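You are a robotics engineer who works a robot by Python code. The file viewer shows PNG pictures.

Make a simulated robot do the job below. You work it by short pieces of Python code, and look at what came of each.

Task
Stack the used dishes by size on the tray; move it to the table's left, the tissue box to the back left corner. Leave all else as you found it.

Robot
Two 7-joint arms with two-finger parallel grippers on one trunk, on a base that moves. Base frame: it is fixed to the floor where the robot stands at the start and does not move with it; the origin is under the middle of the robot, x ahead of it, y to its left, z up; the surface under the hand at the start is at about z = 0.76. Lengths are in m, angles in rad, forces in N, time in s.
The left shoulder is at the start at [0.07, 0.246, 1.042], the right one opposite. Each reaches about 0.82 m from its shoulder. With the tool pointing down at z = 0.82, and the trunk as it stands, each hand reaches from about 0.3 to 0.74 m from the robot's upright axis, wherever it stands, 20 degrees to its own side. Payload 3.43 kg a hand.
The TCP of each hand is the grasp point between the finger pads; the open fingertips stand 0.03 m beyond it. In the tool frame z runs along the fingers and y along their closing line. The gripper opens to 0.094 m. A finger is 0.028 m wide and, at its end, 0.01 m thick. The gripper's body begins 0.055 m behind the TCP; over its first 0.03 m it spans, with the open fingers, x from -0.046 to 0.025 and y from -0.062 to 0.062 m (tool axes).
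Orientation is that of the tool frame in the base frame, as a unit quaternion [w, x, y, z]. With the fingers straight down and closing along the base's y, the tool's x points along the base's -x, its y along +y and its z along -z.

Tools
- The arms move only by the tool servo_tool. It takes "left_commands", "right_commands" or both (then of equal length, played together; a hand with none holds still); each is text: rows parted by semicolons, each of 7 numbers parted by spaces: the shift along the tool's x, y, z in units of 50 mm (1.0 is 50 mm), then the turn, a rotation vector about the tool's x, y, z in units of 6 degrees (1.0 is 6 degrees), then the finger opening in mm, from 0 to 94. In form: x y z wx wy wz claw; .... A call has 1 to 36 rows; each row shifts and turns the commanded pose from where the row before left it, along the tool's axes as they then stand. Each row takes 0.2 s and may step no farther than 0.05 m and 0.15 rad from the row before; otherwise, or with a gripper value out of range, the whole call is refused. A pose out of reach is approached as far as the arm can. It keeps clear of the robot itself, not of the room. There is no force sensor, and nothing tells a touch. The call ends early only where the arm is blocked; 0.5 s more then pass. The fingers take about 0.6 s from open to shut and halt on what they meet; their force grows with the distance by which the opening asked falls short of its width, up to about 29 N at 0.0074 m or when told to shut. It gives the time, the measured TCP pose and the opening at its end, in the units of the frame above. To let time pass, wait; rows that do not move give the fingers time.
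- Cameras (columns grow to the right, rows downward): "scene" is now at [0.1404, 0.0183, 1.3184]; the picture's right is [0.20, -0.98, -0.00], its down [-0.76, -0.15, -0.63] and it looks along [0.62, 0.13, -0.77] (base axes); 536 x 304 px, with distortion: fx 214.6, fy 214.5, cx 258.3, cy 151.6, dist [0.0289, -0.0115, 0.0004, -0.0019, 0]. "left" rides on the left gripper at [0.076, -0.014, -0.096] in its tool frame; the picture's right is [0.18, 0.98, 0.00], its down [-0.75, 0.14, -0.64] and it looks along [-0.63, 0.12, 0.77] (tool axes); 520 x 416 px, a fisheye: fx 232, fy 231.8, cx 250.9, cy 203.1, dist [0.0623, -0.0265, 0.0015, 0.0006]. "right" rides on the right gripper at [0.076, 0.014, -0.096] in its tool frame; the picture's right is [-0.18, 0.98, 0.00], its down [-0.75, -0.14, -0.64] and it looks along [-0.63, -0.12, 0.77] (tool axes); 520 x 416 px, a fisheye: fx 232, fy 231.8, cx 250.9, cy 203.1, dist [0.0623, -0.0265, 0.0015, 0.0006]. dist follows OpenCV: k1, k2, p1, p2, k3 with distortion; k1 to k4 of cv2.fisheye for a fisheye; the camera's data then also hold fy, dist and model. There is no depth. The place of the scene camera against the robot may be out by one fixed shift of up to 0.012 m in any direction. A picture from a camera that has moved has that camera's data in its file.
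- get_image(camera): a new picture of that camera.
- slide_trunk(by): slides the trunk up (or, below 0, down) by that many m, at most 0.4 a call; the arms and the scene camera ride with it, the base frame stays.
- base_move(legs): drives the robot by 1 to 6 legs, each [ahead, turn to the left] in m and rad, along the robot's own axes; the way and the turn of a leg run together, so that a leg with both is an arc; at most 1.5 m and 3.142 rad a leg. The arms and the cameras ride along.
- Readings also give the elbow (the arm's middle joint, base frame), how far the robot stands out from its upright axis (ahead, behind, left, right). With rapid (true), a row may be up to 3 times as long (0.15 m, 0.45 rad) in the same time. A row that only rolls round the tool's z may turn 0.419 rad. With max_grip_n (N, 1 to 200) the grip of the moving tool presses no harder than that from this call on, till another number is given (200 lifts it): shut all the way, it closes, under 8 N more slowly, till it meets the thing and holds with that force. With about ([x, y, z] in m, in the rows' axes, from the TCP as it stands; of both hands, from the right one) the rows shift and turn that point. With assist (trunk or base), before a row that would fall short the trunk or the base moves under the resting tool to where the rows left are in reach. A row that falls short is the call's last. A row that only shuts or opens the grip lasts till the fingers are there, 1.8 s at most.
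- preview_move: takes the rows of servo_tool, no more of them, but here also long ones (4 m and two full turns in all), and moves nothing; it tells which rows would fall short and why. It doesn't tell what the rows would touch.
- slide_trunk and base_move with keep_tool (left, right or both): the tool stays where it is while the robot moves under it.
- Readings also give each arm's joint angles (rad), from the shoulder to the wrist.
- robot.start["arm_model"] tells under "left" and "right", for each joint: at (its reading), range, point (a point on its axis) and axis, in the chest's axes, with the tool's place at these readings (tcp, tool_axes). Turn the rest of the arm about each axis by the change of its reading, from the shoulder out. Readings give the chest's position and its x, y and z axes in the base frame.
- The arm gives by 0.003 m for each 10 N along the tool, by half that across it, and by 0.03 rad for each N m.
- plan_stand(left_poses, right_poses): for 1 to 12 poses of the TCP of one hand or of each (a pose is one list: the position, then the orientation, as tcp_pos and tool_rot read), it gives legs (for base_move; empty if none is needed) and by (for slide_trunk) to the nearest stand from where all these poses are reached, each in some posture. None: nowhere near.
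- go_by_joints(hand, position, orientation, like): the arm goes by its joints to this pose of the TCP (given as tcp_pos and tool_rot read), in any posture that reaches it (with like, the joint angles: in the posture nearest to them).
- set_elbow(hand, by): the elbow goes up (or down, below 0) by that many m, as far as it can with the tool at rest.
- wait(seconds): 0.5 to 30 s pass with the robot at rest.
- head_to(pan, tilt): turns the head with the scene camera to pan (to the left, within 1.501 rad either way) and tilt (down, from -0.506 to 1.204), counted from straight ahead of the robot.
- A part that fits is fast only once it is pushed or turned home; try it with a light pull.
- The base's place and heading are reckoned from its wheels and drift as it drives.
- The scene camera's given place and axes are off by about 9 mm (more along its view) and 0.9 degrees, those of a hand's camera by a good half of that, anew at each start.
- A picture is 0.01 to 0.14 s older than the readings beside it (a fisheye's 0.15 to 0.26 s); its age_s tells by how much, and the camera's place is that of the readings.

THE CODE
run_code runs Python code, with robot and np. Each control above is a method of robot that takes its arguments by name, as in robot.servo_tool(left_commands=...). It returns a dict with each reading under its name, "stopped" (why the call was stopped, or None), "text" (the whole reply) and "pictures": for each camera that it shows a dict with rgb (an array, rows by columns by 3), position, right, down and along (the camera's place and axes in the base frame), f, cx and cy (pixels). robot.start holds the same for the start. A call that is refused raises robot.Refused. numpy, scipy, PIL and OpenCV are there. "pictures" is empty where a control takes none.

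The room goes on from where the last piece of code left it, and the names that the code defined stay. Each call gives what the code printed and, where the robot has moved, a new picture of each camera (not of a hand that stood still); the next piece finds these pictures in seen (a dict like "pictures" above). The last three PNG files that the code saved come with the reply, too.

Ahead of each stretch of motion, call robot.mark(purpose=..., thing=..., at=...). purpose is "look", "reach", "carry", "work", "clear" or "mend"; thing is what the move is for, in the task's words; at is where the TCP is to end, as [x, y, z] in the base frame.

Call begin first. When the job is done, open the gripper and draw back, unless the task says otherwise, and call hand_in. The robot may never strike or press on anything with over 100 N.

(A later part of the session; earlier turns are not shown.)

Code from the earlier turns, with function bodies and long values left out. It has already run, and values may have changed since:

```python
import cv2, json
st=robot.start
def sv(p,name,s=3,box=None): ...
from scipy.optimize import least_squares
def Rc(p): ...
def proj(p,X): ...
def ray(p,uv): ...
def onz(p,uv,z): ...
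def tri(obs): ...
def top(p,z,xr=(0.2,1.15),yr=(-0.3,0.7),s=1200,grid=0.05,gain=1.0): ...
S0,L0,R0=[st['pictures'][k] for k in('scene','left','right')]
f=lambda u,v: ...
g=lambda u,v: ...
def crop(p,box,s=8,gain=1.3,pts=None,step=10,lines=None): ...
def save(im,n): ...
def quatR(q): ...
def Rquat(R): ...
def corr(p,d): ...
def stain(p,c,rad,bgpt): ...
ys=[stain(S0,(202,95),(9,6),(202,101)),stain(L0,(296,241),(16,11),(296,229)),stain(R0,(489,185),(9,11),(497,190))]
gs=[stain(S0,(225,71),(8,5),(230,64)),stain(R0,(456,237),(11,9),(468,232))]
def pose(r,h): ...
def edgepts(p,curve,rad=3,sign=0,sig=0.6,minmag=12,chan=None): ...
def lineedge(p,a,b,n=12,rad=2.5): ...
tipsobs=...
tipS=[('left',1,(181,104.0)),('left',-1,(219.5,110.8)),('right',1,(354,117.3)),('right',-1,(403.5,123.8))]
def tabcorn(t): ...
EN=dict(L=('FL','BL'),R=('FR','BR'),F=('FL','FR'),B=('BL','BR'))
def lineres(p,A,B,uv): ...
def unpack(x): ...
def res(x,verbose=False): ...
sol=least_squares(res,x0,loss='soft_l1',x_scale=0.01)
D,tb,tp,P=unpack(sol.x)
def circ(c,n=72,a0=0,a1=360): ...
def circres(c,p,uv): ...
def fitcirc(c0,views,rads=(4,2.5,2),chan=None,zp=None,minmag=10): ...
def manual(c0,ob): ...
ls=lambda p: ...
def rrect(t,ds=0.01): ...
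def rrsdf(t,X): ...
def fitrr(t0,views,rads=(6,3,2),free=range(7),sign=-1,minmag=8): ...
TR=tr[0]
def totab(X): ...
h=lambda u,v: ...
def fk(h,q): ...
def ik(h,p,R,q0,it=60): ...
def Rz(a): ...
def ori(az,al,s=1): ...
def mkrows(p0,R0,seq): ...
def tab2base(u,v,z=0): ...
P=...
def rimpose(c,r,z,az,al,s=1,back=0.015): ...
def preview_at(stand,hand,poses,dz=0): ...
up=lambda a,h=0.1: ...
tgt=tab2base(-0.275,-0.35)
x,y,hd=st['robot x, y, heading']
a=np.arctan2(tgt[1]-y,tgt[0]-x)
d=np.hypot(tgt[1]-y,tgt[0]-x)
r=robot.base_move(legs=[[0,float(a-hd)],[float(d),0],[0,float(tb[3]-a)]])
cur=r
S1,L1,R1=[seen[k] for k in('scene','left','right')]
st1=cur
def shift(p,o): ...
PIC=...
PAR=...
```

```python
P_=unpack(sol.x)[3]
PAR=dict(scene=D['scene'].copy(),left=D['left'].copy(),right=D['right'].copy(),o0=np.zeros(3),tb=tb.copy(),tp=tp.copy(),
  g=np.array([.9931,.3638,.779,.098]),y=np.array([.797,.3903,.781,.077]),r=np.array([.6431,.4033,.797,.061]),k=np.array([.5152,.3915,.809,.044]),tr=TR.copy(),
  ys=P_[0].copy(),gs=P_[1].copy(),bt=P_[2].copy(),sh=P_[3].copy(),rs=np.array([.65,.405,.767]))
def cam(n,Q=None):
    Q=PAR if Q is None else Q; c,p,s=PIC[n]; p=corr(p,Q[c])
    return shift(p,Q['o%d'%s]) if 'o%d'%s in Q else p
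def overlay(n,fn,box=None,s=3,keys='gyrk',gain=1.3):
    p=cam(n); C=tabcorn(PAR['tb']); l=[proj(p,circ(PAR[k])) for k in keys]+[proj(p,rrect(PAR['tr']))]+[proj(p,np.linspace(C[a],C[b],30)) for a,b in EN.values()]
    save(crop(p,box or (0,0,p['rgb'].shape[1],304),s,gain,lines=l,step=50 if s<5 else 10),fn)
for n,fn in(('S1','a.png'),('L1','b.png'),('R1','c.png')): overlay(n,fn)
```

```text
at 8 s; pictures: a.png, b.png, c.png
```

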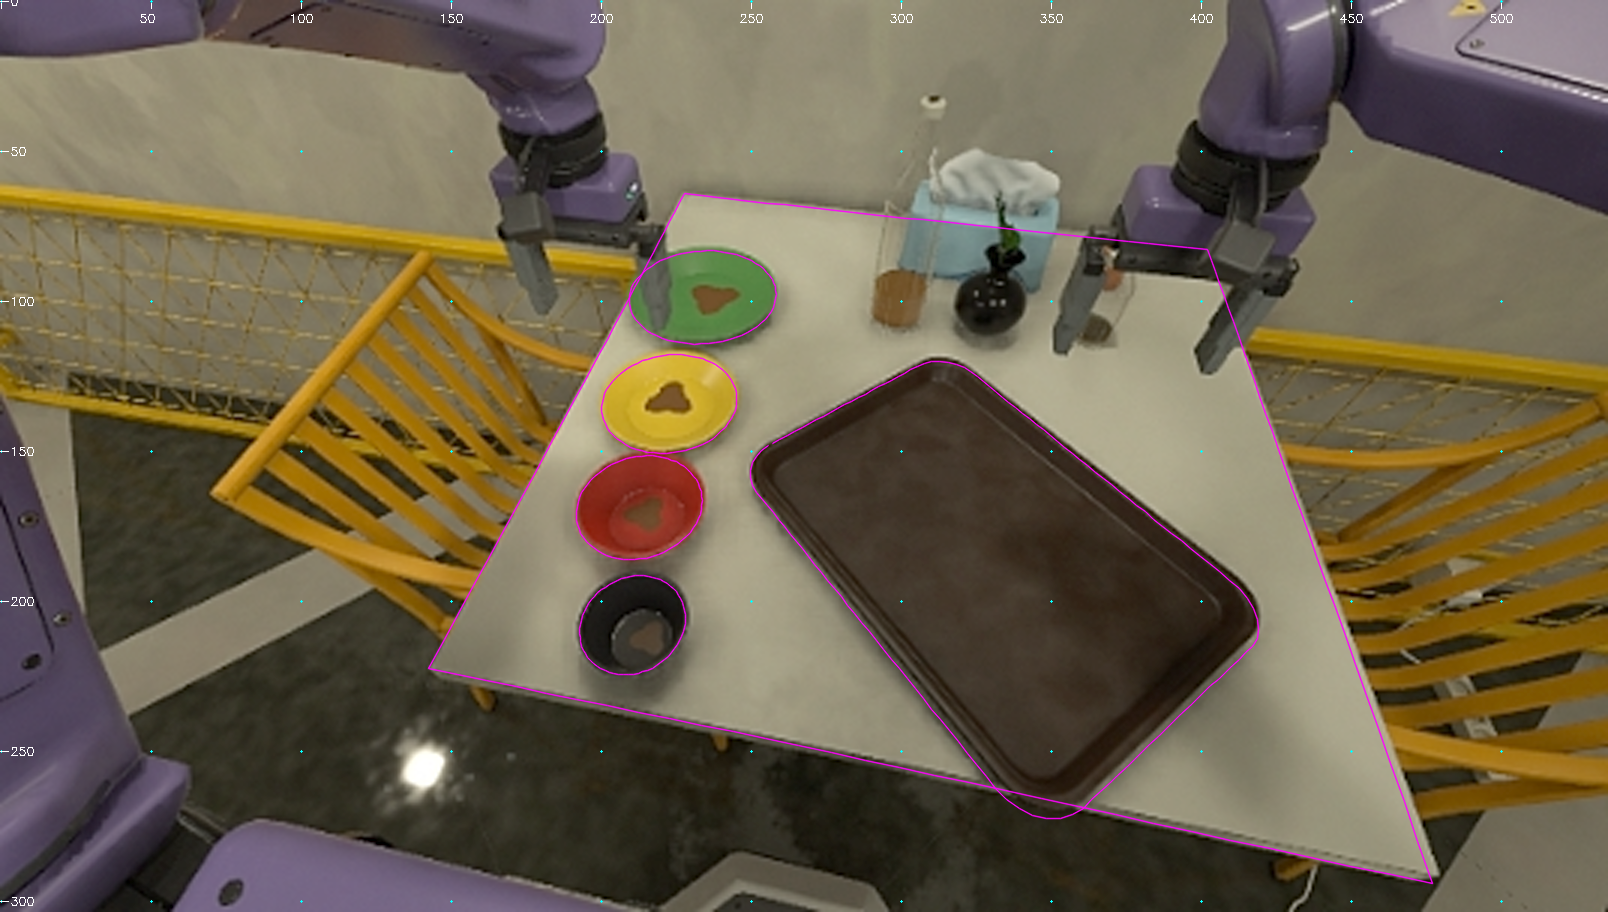

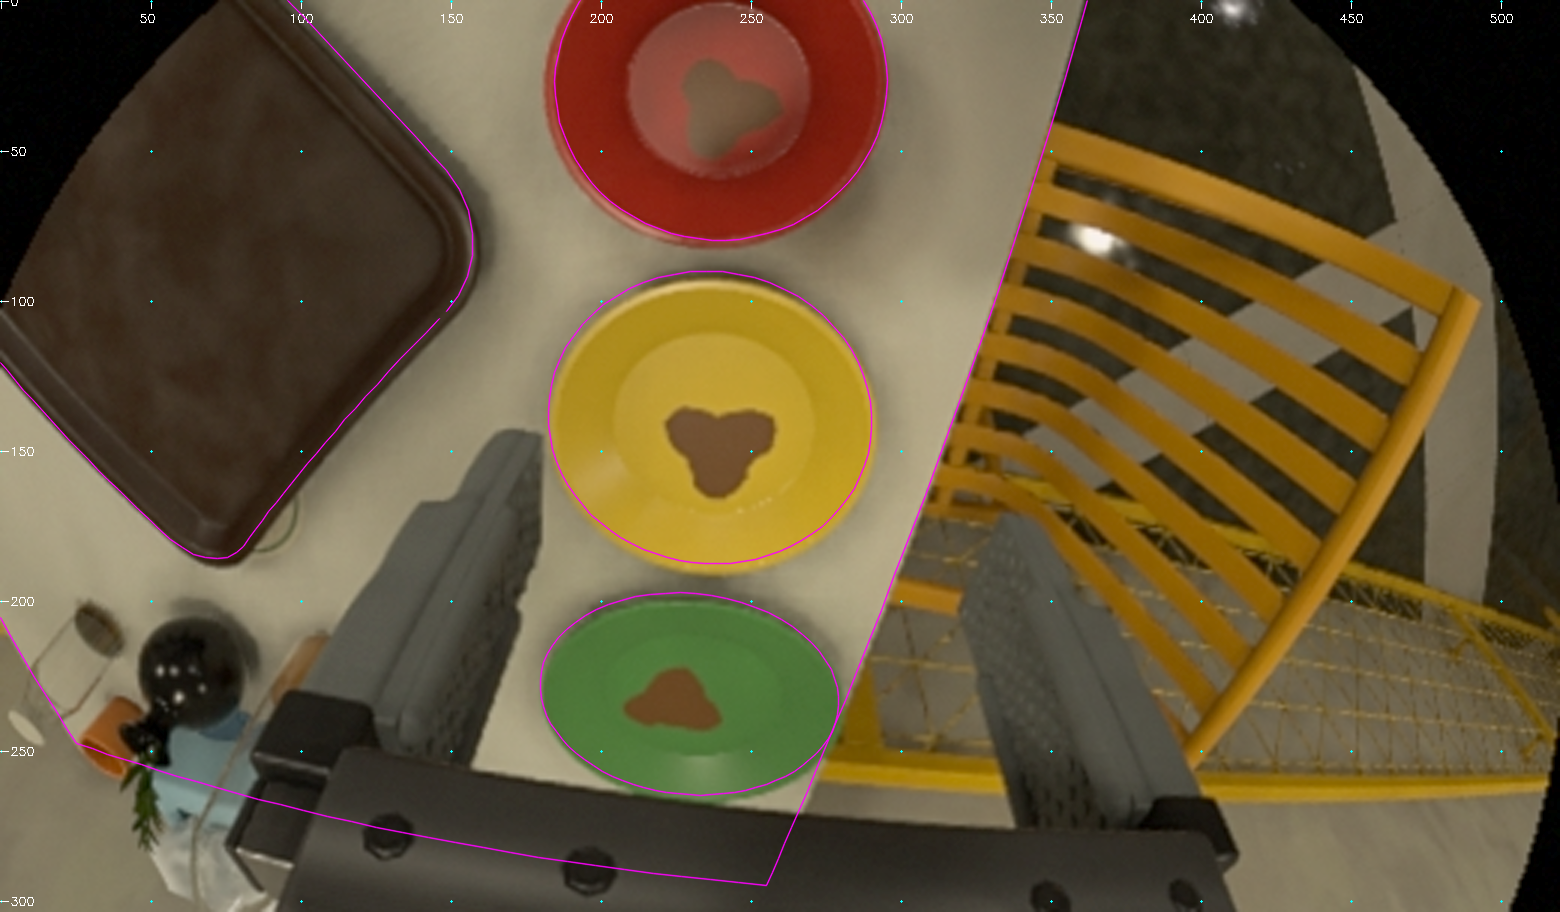

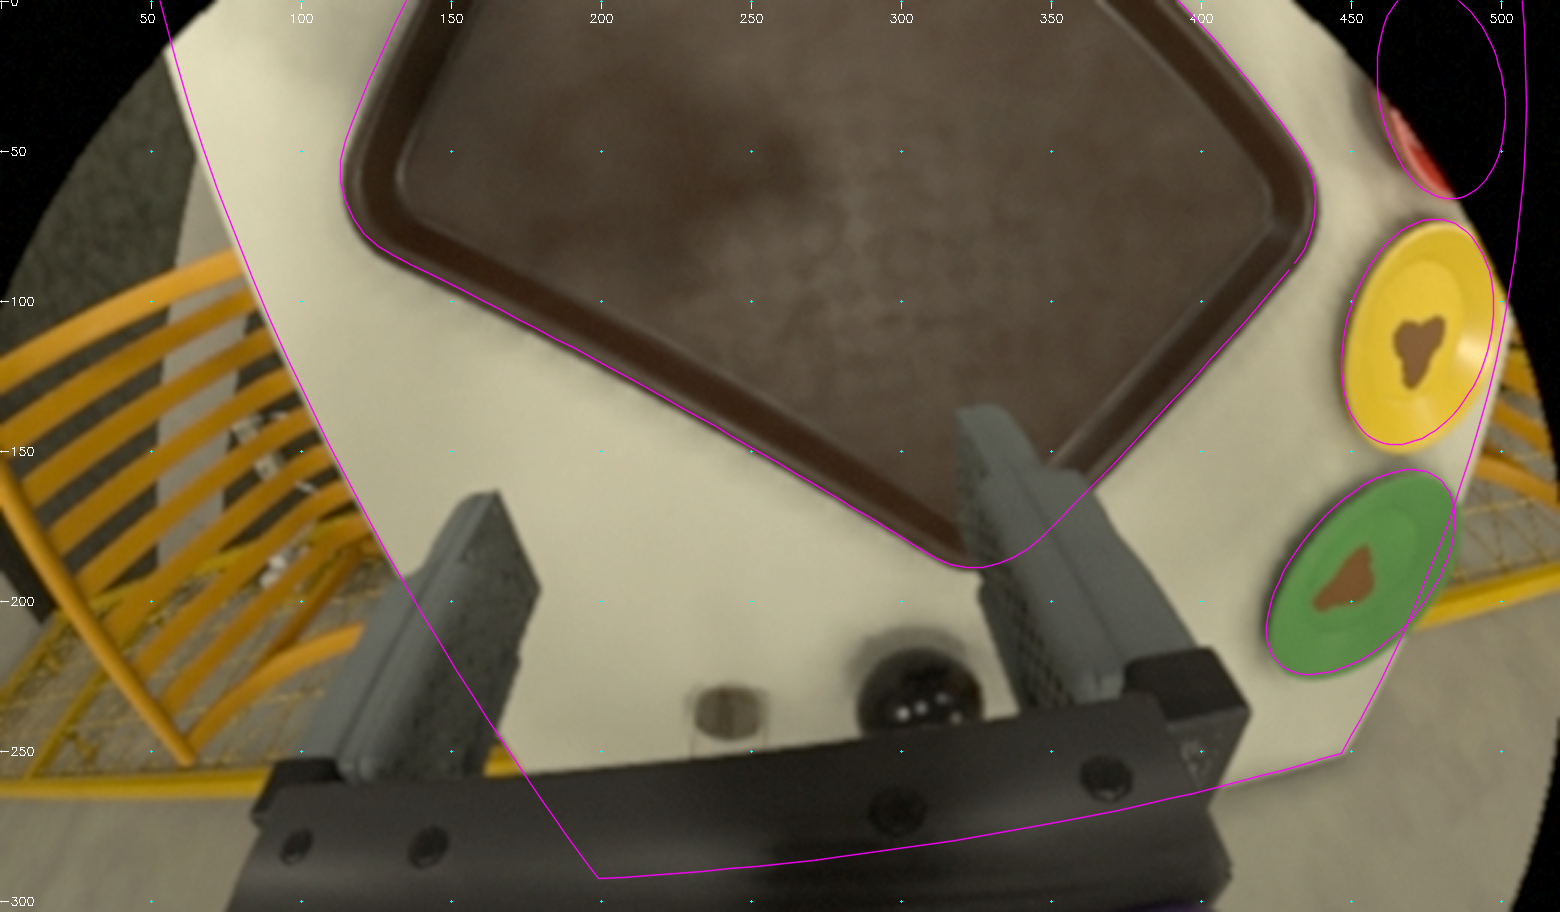

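```python
def polymask(shape,polys,dil=3):
    m=np.zeros(shape[:2],np.uint8)
    for p in polys: cv2.fillPoly(m,[np.array(p,np.int32)],1)
    return cv2.dilate(m,np.ones((2*dil+1,2*dil+1),np.uint8))>0
def vign(p):
    V,U=np.mgrid[:416,:520]; return np.hypot(U-p['cx'],V-p['cy'])>262
mL=polymask((416,520),[[(181,143),(165,143),(150,166),(138,167),(100,229),(84,250),(75,283),(90,310),(60,415),(440,415),(412,268),(400,265),(368,203),(345,173),(332,170),(319,201),(337,276),(157,256),(181,180)]])|vign(L0)
mR=polymask((416,520),[[(166,163),(152,168),(137,192),(99,253),(83,267),(50,415),(440,415),(417,236),(404,215),(392,215),(360,156),(348,155),(333,134),(318,135),(318,172),(339,237),(162,257),(180,195)]])|vign(R0)
mS=polymask((304,536),[[(160,0),(163,78),(178,104),(185,104),(187,82),(211,82),(216,111),(224,111),(223,74),(205,0)],[(351,118),(358,118),(372,92),(410,96),(398,125),(410,125),(440,80),(440,0),(375,50),(358,80)]],2)
MASK={'S0':mS|polymask((304,536),[[(265,0),(357,0),(357,90),(265,90)]],1),'S1':mS|polymask((304,536),[[(288,20),(357,20),(357,113),(288,113)]],1),'L0':mL,'L1':mL|polymask((416,520),[[(0,195),(120,195),(120,350),(0,350)]]),'R0':mR,'R1':mR}
CH={'g':(1,-1,0),'y':(.5,.5,-1),'r':(1,-1,0),'k':(.33,.33,.33)}
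def okpts(n,e):
    e=e[~np.isnan(e[:,0])]; m=MASK.get(n)
    if m is None or not len(e): return e
    return e[~m[np.round(e[:,1]).astype(int),np.round(e[:,0]).astype(int)]]
USE={'S0':dict(c='gyrk',e='LRB',t=1),'L0':dict(c='yrk',e='LF',t=1),'R0':dict(c='gy',e='R',t=1),'S1':dict(c='gyrk',e='LRB',t=1),'L1':dict(c='gyr',e='L',t=1),'R1':dict(c='gy',e='R',t=1)}
def gather(rad,names=None):
    O=[]
    for n in names or USE:
        p=cam(n); C=tabcorn(PAR['tb']); U=USE[n]
        for k in U.get('c',''):
            e=okpts(n,edgepts(p,proj(p,circ(PAR[k],48,0,352.5)),rad,chan=CH[k],minmag=4))
            if len(e)>2: O.append((n,'c',k,e))
        for k in U.get('e',''):
            e=okpts(n,edgepts(p,proj(p,np.linspace(C[EN[k][0]],C[EN[k][1]],42)[1:-1]),rad,chan=(.2,.3,.5),minmag=5))
            if len(e)>2: O.append((n,'e',k,e))
        if U.get('t'):
            e=okpts(n,edgepts(p,proj(p,rrect(PAR['tr'],0.025)),rad,chan=(.33,.33,.33),minmag=14))
            if len(e)>2: O.append((n,'t','tr',e))
    return O
PTS=[('S0','ys',ys[0]),('L0','ys',ys[1]),('R0','ys',ys[2]),('S0','gs',gs[0]),('R0','gs',gs[1]),('S0','bt',(279.8,12.8)),('R0','bt',(430.2,344.8)),('S1','bt',(310.9,32.3)),('L1','bt',(57.3,340.8)),
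     ('S0','sh',(339.4,68.4)),('L0','sh',(56.3,273)),('L1','sh',(8.3,242.2)),
     ('S1','ys',stain(S1,(223,133),(10,8),(223,141))),('L1','ys',stain(L1,(239,148),(22,20),(239,125))),('R1','ys',stain(R1,(472,115),(11,15),(472,97))),
     ('S1','gs',stain(S1,(237,99),(10,7),(240,90))),('L1','gs',stain(L1,(225,234),(20,14),(245,225))),('R1','gs',stain(R1,(449,194),(13,14),(463,187)))]
COR=[('S0','FL',(116.7,145.5)),('L0','FL',(444.7,128.5)),('S0','FR',(360.5,244)),('S0','BL',(229,43.3)),('R0','BL',(437.5,281))]
RHO=0.0018
def trres(t,p,uv):
    X=onz(p,uv,t[2]); d=rrsdf(t,X); eps=1e-4
    gn=np.c_[rrsdf(t,X+[eps,0,0])-d,rrsdf(t,X+[0,eps,0])-d,np.zeros(len(d))]/eps; gn/=np.linalg.norm(gn,axis=1)[:,None]+1e-9
    Y=X-gn*d[:,None]; tg=np.c_[-gn[:,1],gn[:,0],np.zeros(len(d))]
    return offres(p,uv,Y,tg,gn)
def offres(p,uv,Y,tg,gn):
    a=proj(p,Y); t=proj(p,Y+tg*1e-3)-a; t/=np.linalg.norm(t,axis=1)[:,None]+1e-12; nn=np.c_[t[:,1],-t[:,0]]
    sg=np.sign(((proj(p,Y+gn*1e-3)-a)*nn).sum(1))
    return ((uv-a)*nn).sum(1)*sg-RHO*p['f']/np.linalg.norm(Y-p['position'],axis=1)
def cres(c,p,uv):
    X=onz(p,uv,c[2]); d=X[:,:2]-c[:2]; d/=np.linalg.norm(d,axis=1)[:,None]; z=np.zeros(len(d))
    return offres(p,uv,np.c_[c[:2]+d*c[3],z+c[2]],np.c_[-d[:,1],d[:,0],z],np.c_[d,z])
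def BA(O,free,verbose=True):
    sizes=[len(PAR[k]) for k in free]; x0=np.concatenate([PAR[k] for k in free])
    def un(x):
        Q=dict(PAR)
        for k,v in zip(free,np.split(x,np.cumsum(sizes)[:-1])): Q[k]=v
        return Q
    def fn(x,vb=False):
        Q=un(x); cs={n:cam(n,Q) for n in PIC}; C=tabcorn(Q['tb']); r=[]; nm=[]
        for n,ty,k,e in O:
            p=cs[n]
            v=cres(Q[k],p,e) if ty=='c' else trres(Q[k],p,e) if ty=='t' else lineres(p,C[EN[k][0]],C[EN[k][1]],e)
            r.append(v/(0.9 if ty=='t' else 0.6)); nm.append((n,k))
        for n,k,uv in PTS: r.append((proj(cs[n],Q[k])-uv)/(0.25 if k[1]=='s' else 0.6)); nm.append((n,k))
        for n,k,uv in COR: r.append((proj(cs[n],C[k])-uv)/0.6); nm.append((n,k))
        for c,p,h,uv,s in tipsobs:
            T,R=pose(st,h); r.append((proj(corr(p,Q[c]),T+R@[Q['tp'][0],s*0.047,Q['tp'][1]])-uv)/1.0); nm.append(('tip',h))
        for h,s,uv in tipS:
            T,R=pose(st,h); r.append((proj(corr(S0,Q['scene']),T+R@[0,s*0.051,0.03])-uv)/1.2); nm.append(('tipS',h))
        n0=sum(len(a) for a in r)
        pr=[Q['scene']/np.r_[.006,.006,.008,[.012]*3],Q['left']/np.r_[[.004]*3,[.008]*3],Q['right']/np.r_[[.004]*3,[.008]*3],(Q['tp']-[0.006,0.03])/[.003,.001],[(Q['tb'][2]-0.76)/0.006],Q['o0']/0.01]
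        if vb: print(' | '.join('%s %s %.1f'%(*a,np.median(np.abs(b))) for a,b in zip(nm,r)))
        v=np.concatenate(r); v=np.sign(v)*np.sqrt(2.25*np.log1p(v*v/2.25))
        return np.concatenate([v]+pr)
    s=least_squares(fn,x0,x_scale=0.01,max_nfev=30); PAR.update(un(s.x))
    if verbose:
        fn(s.x,True); sd=un(np.sqrt(np.diag(np.linalg.pinv(s.jac.T@s.jac))))
        for k in free: print(k,PAR[k],'+-',sd[k])
PAR['o0']=np.array([0.003,0,0])
allfree=['scene','left','right','o0','tb','tp','g','y','r','k','tr','ys','gs','bt','sh']
BA(gather(4.5),allfree,False); BA(gather(2.5),allfree)
for n,fn in(('S1','a.png'),('L1','b.png'),('R1','c.png')): overlay(n,fn)
```

```text
S0 g 0.2 | S0 y 0.5 | S0 r 0.2 | S0 k 0.4 | S0 L 0.2 | S0 R 0.4 | S0 B 0.1 | S0 tr 0.2 | L0 y 0.2 | L0 r 0.2 | L0 k 0.3 | L0 L 0.1 | L0 F 0.1 | L0 tr 0.1 | R0 g 0.4 | R0 y 0.5 | R0 R 0.3 | R0 tr 0.2 | S1 g 0.2 | S1 y 0.2 | S1 r 0.2 | S1 k 0.4 | S1 L 0.2 | S1 R 0.1 | S1 B 0.2 | S1 tr 0.2 | L1 g 0.2 | L1 y 0.1 | L1 r 0.1 | L1 L 0.2 | L1 tr 0.1 | R1 g 0.3 | R1 y 0.3 | R1 R 0.3 | R1 tr 0.2 | S0 ys 0.4 | L0 ys 0.4 | R0 ys 0.3 | S0 gs 2.6 | R0 gs 0.3 | S0 bt 0.2 | R0 bt 0.1 | S1 bt 0.0 | L1 bt 0.1 | S0 sh 0.3 | L0 sh 0.8 | L1 sh 0.4 | S1 ys 0.3 | L1 ys 0.6 | R1 ys 0.9 | S1 gs 0.3 | L1 gs 0.4 | R1 gs 1.0 | S0 FL 0.4 | L0 FL 0.5 | S0 FR 0.4 | S0 BL 0.4 | R0 BL 1.0 | tip left 0.5 | tip left 0.9 | tip right 3.5 | tip right 0.9 | tipS left 0.7 | tipS left 1.1 | tipS right 0.2 | tipS right 1.2
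scene [ 0.0076  0.0043 -0.0087 -0.0185 -0.0084 -0.    ] +- [0.0014 0.0014 0.002  0.0012 0.0018 0.0017]
left [-0.0042  0.0004  0.0057 -0.0055  0.0003 -0.0055] +- [0.0007 0.0013 0.0016 0.0015 0.0019 0.0017]
right [0.0067 0.006  0.0055 0.0033 0.0016 0.0018] +- [0.0007 0.0013 0.0017 0.0016 0.0016 0.0017]
o0 [ 0.0063 -0.007   0.0082] +- [0.0007 0.001  0.0009]
tb [ 0.4953  0.5736  0.7632 -0.1961  0.7936  0.7961] +- [0.0018 0.0011 0.0015 0.0022 0.0028 0.0021]
tp [0.0073 0.0295] +- [0.0016 0.0009]
g [0.9968 0.3677 0.7817 0.0973] +- [0.002  0.0009 0.0015 0.0003]
y [0.801  0.3925 0.7817 0.0765] +- [0.0018 0.0007 0.0015 0.0002]
r [0.6432 0.4018 0.801  0.0606] +- [0.0017 0.0006 0.0015 0.0002]
k [0.517  0.3914 0.8077 0.0447] +- [0.0017 0.0008 0.0016 0.0002]
tr [0.6208 0.0692 0.781  0.6027 0.2083 0.1515 0.0422] +- [0.0017 0.0008 0.0015 0.0029 0.0006 0.0005 0.0015]
ys [0.811  0.3954 0.7668] +- [0.0018 0.0008 0.0016]
gs [1.0001 0.3546 0.7668] +- [0.0022 0.001  0.0017]
bt [0.9668 0.1091 1.0348] +- [0.0023 0.0013 0.0015]
sh [ 0.9252 -0.132   0.8816] +- [0.003  0.0026 0.0023]
at 8 s; pictures: a.png, b.png, c.png
```

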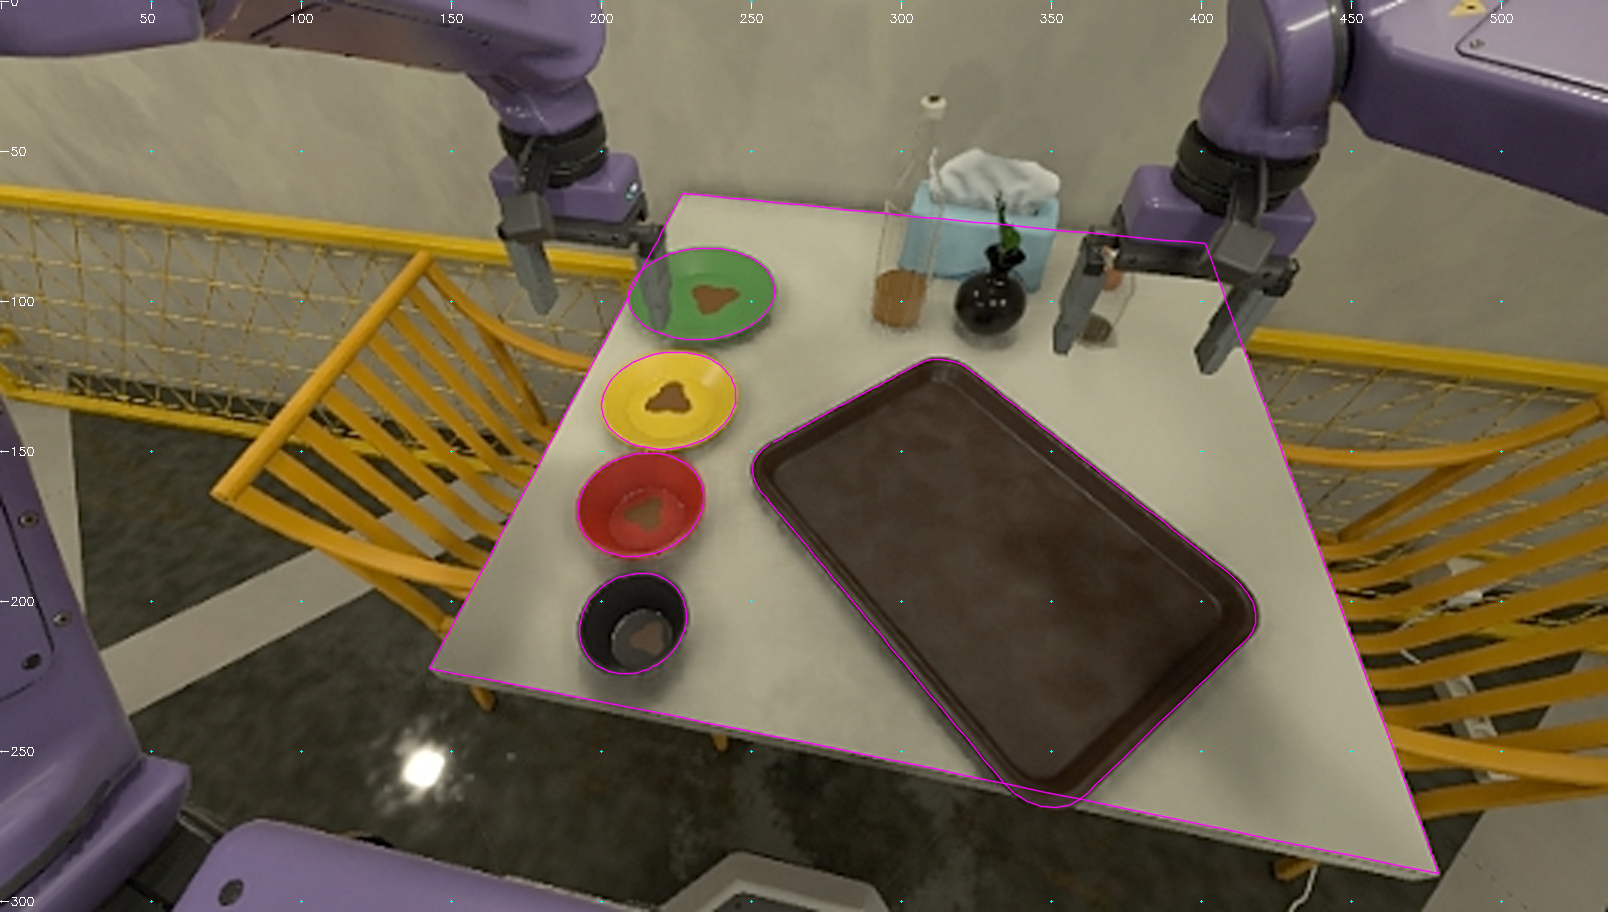

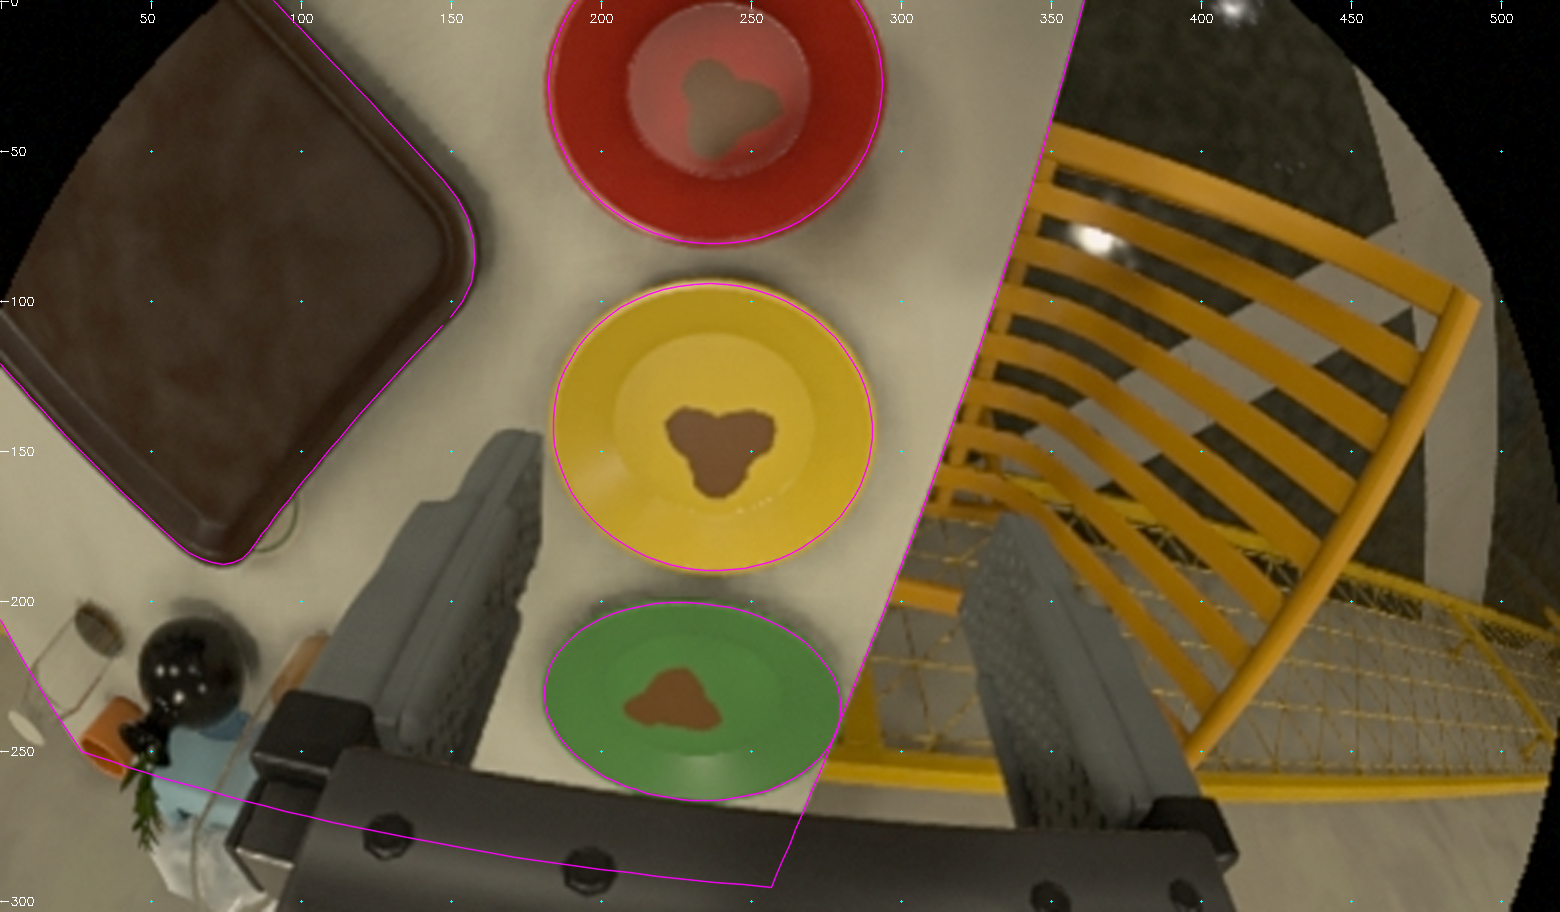

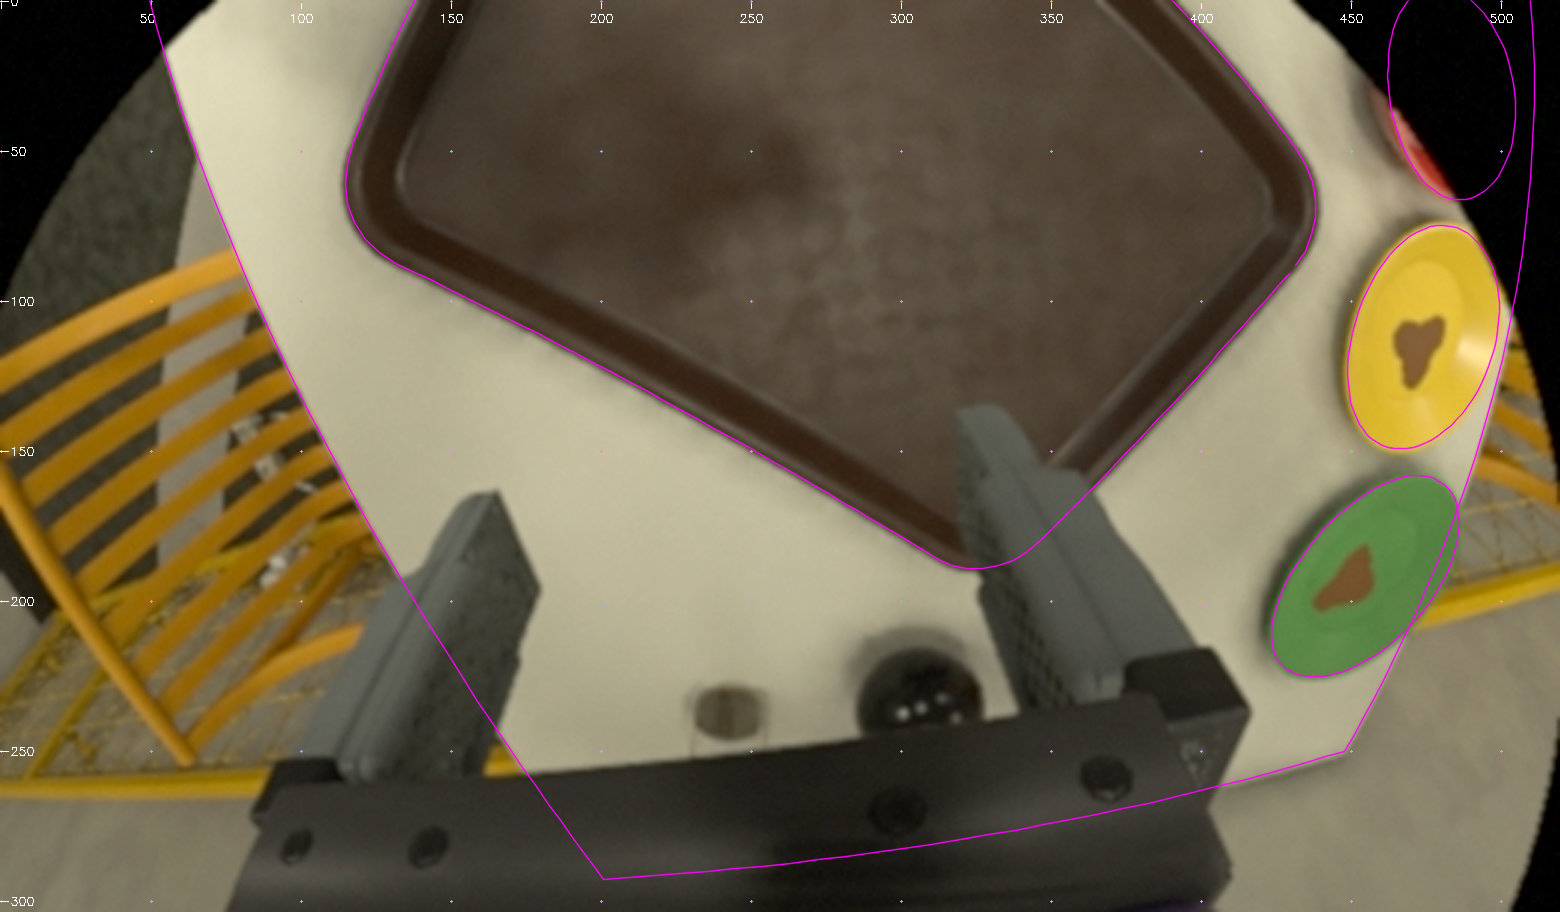

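```python
tb=PAR['tb']; ZT=tb[2]
pL=cam('L1')
for k,pts in dict(y=[(237,110.3),(204.5,139),(271.5,141),(246,170),(215,119),(260,119)],g=[(228,211),(200,229),(260,232),(235,251.5)],r=[(208.5,30),(270,30),(240,59),(238,0.5)]).items():
    X=onz(pL,pts,0.7668); print(k,np.linalg.norm(X[:,:2]-PAR[k][:2],axis=1))
pR=cam('R1'); TR=PAR['tr']
print('tray floor',rrsdf(TR,onz(pR,[(133,55),(170,90.5),(250,133),(300,163),(400,108),(410,50)],ZT+0.003)))
# tissue box
a,b=cam('S0'),cam('S1')
for nm,u0,u1 in[('top FL',(285.3,52),(303.3,70)),('top FR',(325,63),(351,78)),('top BR',(332.3,53),(353,66)),('top BL',(294,44.3),(307,59.5)),('bot FL',(283.5,71),(298.5,89.5)),('bot FR',(322,82),(346,97)),('tissue peak',(304.5,33.8),(325,48.8)),('vase sprig',(303,45),(332.7,63)),('vase',(301,81.2),(329.6,100))]:
    X,e=tri([(a,u0),(b,u1)]); print(nm,totab(X),X[2],e)
save(crop(R1,(75,120,425,330),4,1.8),'a.png')
save(crop(S1,(155,20,235,120),12,1.8),'b.png')
save(crop(S1,(345,20,445,130),12,1.8),'c.png')
```

```text
y [0.0497 0.0488 0.0507 0.05   0.0481 0.0494]
g [0.0595 0.062  0.059  0.0614]
r [0.0372 0.0375 0.0383 0.0368]
tray floor [-0.0218 -0.0162 -0.0177 -0.0183 -0.01   -0.0256]
top FL [[ 0.657  -0.3643]] 0.8509415779683537 [array([-0.1, -0.1]), array([0.1, 0. ])]
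top FR [[ 0.6304 -0.5442]] 0.8528069815042865 [array([-0.1, -0. ]), array([ 0.2, -0. ])]
top BR [[ 0.7091 -0.5557]] 0.8582784633016342 [array([-0.3,  0.2]), array([ 0.3, -0.2])]
top BL [[ 0.7499 -0.375 ]] 0.8453421685681296 [array([-0.1, -0.1]), array([0.1, 0. ])]
bot FL [[ 0.6731 -0.359 ]] 0.7491973113091991 [array([-0.2,  0.2]), array([ 0.2, -0.2])]
bot FR [[ 0.6285 -0.552 ]] 0.7678268882115116 [array([-0.1, -0. ]), array([0.1, 0. ])]
tissue peak [[ 0.6841 -0.4304]] 0.9266202730500595 [array([-0.1, -0.2]), array([0.1, 0.2])]
vase sprig [[ 0.5761 -0.4546]] 0.9334349527836694 [array([-0.1, -0.2]), array([0.1, 0.2])]
vase [[ 0.5464 -0.4763]] 0.8041350629593625 [array([ 0. , -0.4]), array([-0. ,  0.4])]
at 8 s; pictures: a.png, b.png, c.png
```

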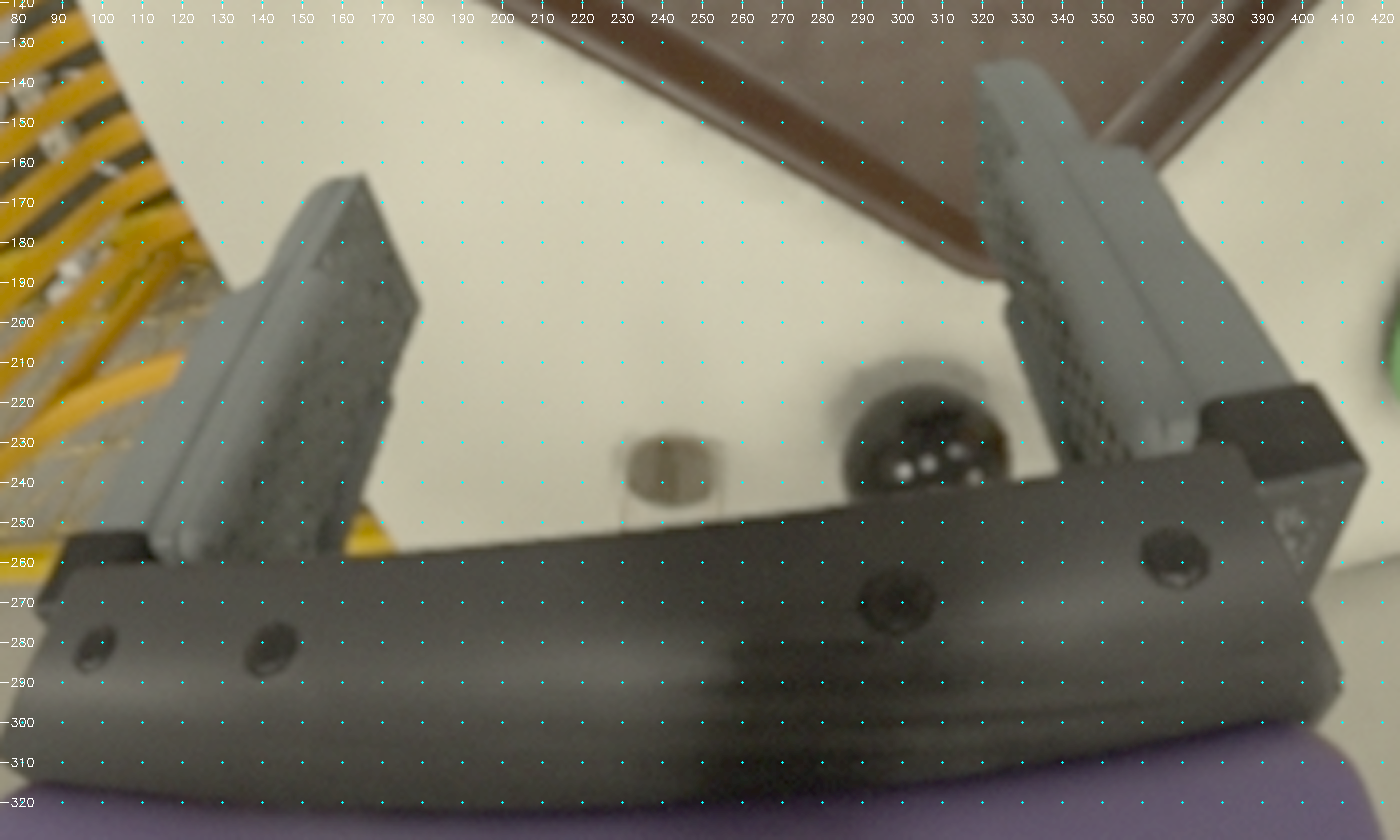

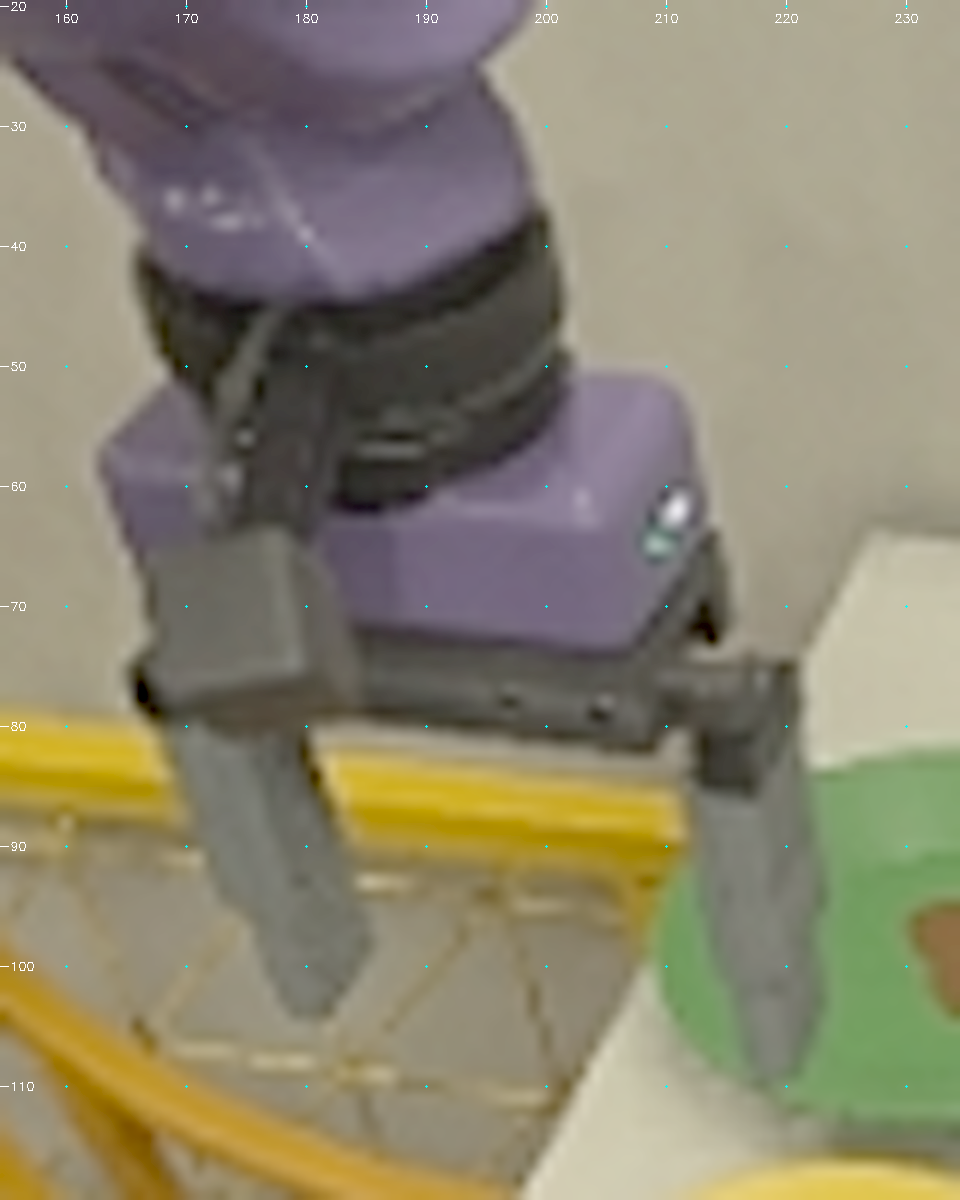

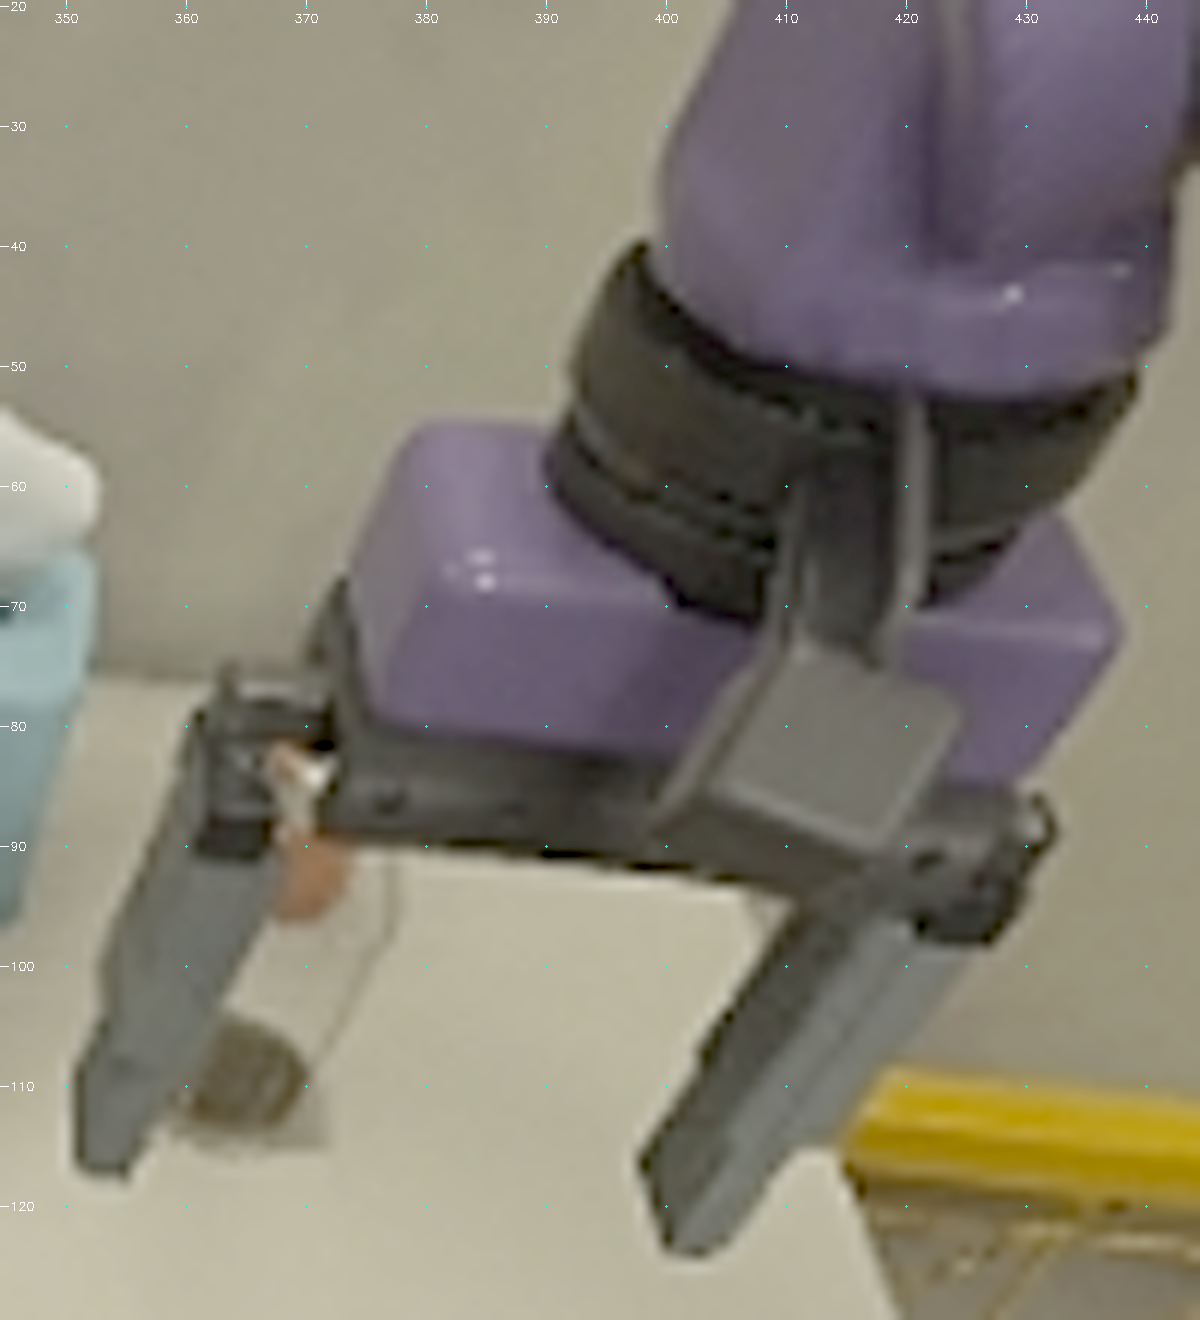

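```python
def tool(r,h,X):
    T,R=pose(r,h); return (np.atleast_2d(X)-T)@R
def onplane(p,uv,o,n):
    rr=ray(p,uv); t=((o-p['position'])@n)/(rr@n); return p['position']+rr*t[:,None]
pS=cam('S1'); pR=cam('R1'); pL=cam('L1')
for nm,a,b in[('rail front corner',(384,230),(372,89.8)),('screw',(368,259),(377,86.2)),('screw2',(298.5,270),(387,87.5)),('screw4',(98,281.5),(422,91)),('rail back',(405,299),(375.5,80)),('mount',(403,215),(361.5,91))]:
    X,e=tri([(pR,a),(pS,b)]); print(nm,tool(st1,'right',X),e)
T,R=pose(st1,'right')
for xx,pts in[(0.007,[(318.5,135.5),(328,134.2),(333,135.5)]),(0.013,[(329,160),(348,155),(360,156),(398,215),(360,234)])]:
    print(xx,tool(st1,'right',onplane(pR,pts,T+R[:,0]*xx,R[:,0])))
print('pad',tool(st1,'right',onplane(pR,[(165.5,163),(179.5,196),(172,218),(165,245),(156,182),(128,250)],T-R[:,1]*0.047,R[:,1])))
print('purple',tool(st1,'right',onplane(pS,[(378,68),(438,72.5),(376,79.5),(429,85.5)],T+R[:,0]*0.024,R[:,0])))
print('ring',tool(st1,'right',onplane(pS,[(390,58),(398,39.5),(439.5,51)],T,R[:,0])))
print('cam box',tool(st1,'right',onplane(pS,[(404,84),(417,90),(424.5,79),(411,73)],T+R[:,0]*0.095,R[:,0])))
```

```text
rail front corner [[ 0.0185  0.0477 -0.058 ]] [array([ 0.2, -0.4]), array([ 0. , -0.1])]
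screw [[ 0.0155  0.0409 -0.0647]] [array([0.5, 0.4]), array([0. , 0.1])]
screw2 [[ 0.0145  0.0221 -0.0637]] [array([ 0.7, -0.1]), array([0.1, 0. ])]
screw4 [[ 0.024  -0.0335 -0.0699]] [array([-0.8,  1. ]), array([-0.2,  0.1])]
rail back [[ 0.013   0.0479 -0.0766]] [array([ 0.4, -2.2]), array([ 0.2, -0.3])]
mount [[ 0.0099  0.0626 -0.0465]] [array([0.6, 0.8]), array([0. , 0.2])]
0.007 [[0.007  0.0497 0.031 ]
 [0.007  0.0558 0.0311]
 [0.007  0.0581 0.0284]]
0.013 [[ 0.013   0.0448 -0.0088]
 [ 0.013   0.0547 -0.0066]
 [ 0.013   0.0598 -0.0089]
 [ 0.013   0.0584 -0.0485]
 [ 0.013   0.0426 -0.0535]]
pad [[ 0.0085 -0.047   0.027 ]
 [-0.0179 -0.047   0.0259]
 [-0.0184 -0.047   0.0042]
 [-0.0204 -0.047  -0.0163]
 [ 0.0077 -0.047   0.0068]
 [ 0.0045 -0.047  -0.0403]]
purple [[ 0.024   0.0571 -0.1059]
 [ 0.024  -0.0379 -0.108 ]
 [ 0.024   0.0515 -0.0837]
 [ 0.024  -0.0384 -0.0826]]
ring [[-0.      0.0371 -0.1134]
 [-0.      0.0389 -0.1453]
 [ 0.     -0.0321 -0.1324]]
cam box [[ 0.095   0.0363 -0.1237]
 [ 0.095   0.0145 -0.1162]
 [ 0.095   0.0145 -0.1348]
 [ 0.095   0.0359 -0.1418]]
at 8 s; pictures: none, as the robot has not moved
```

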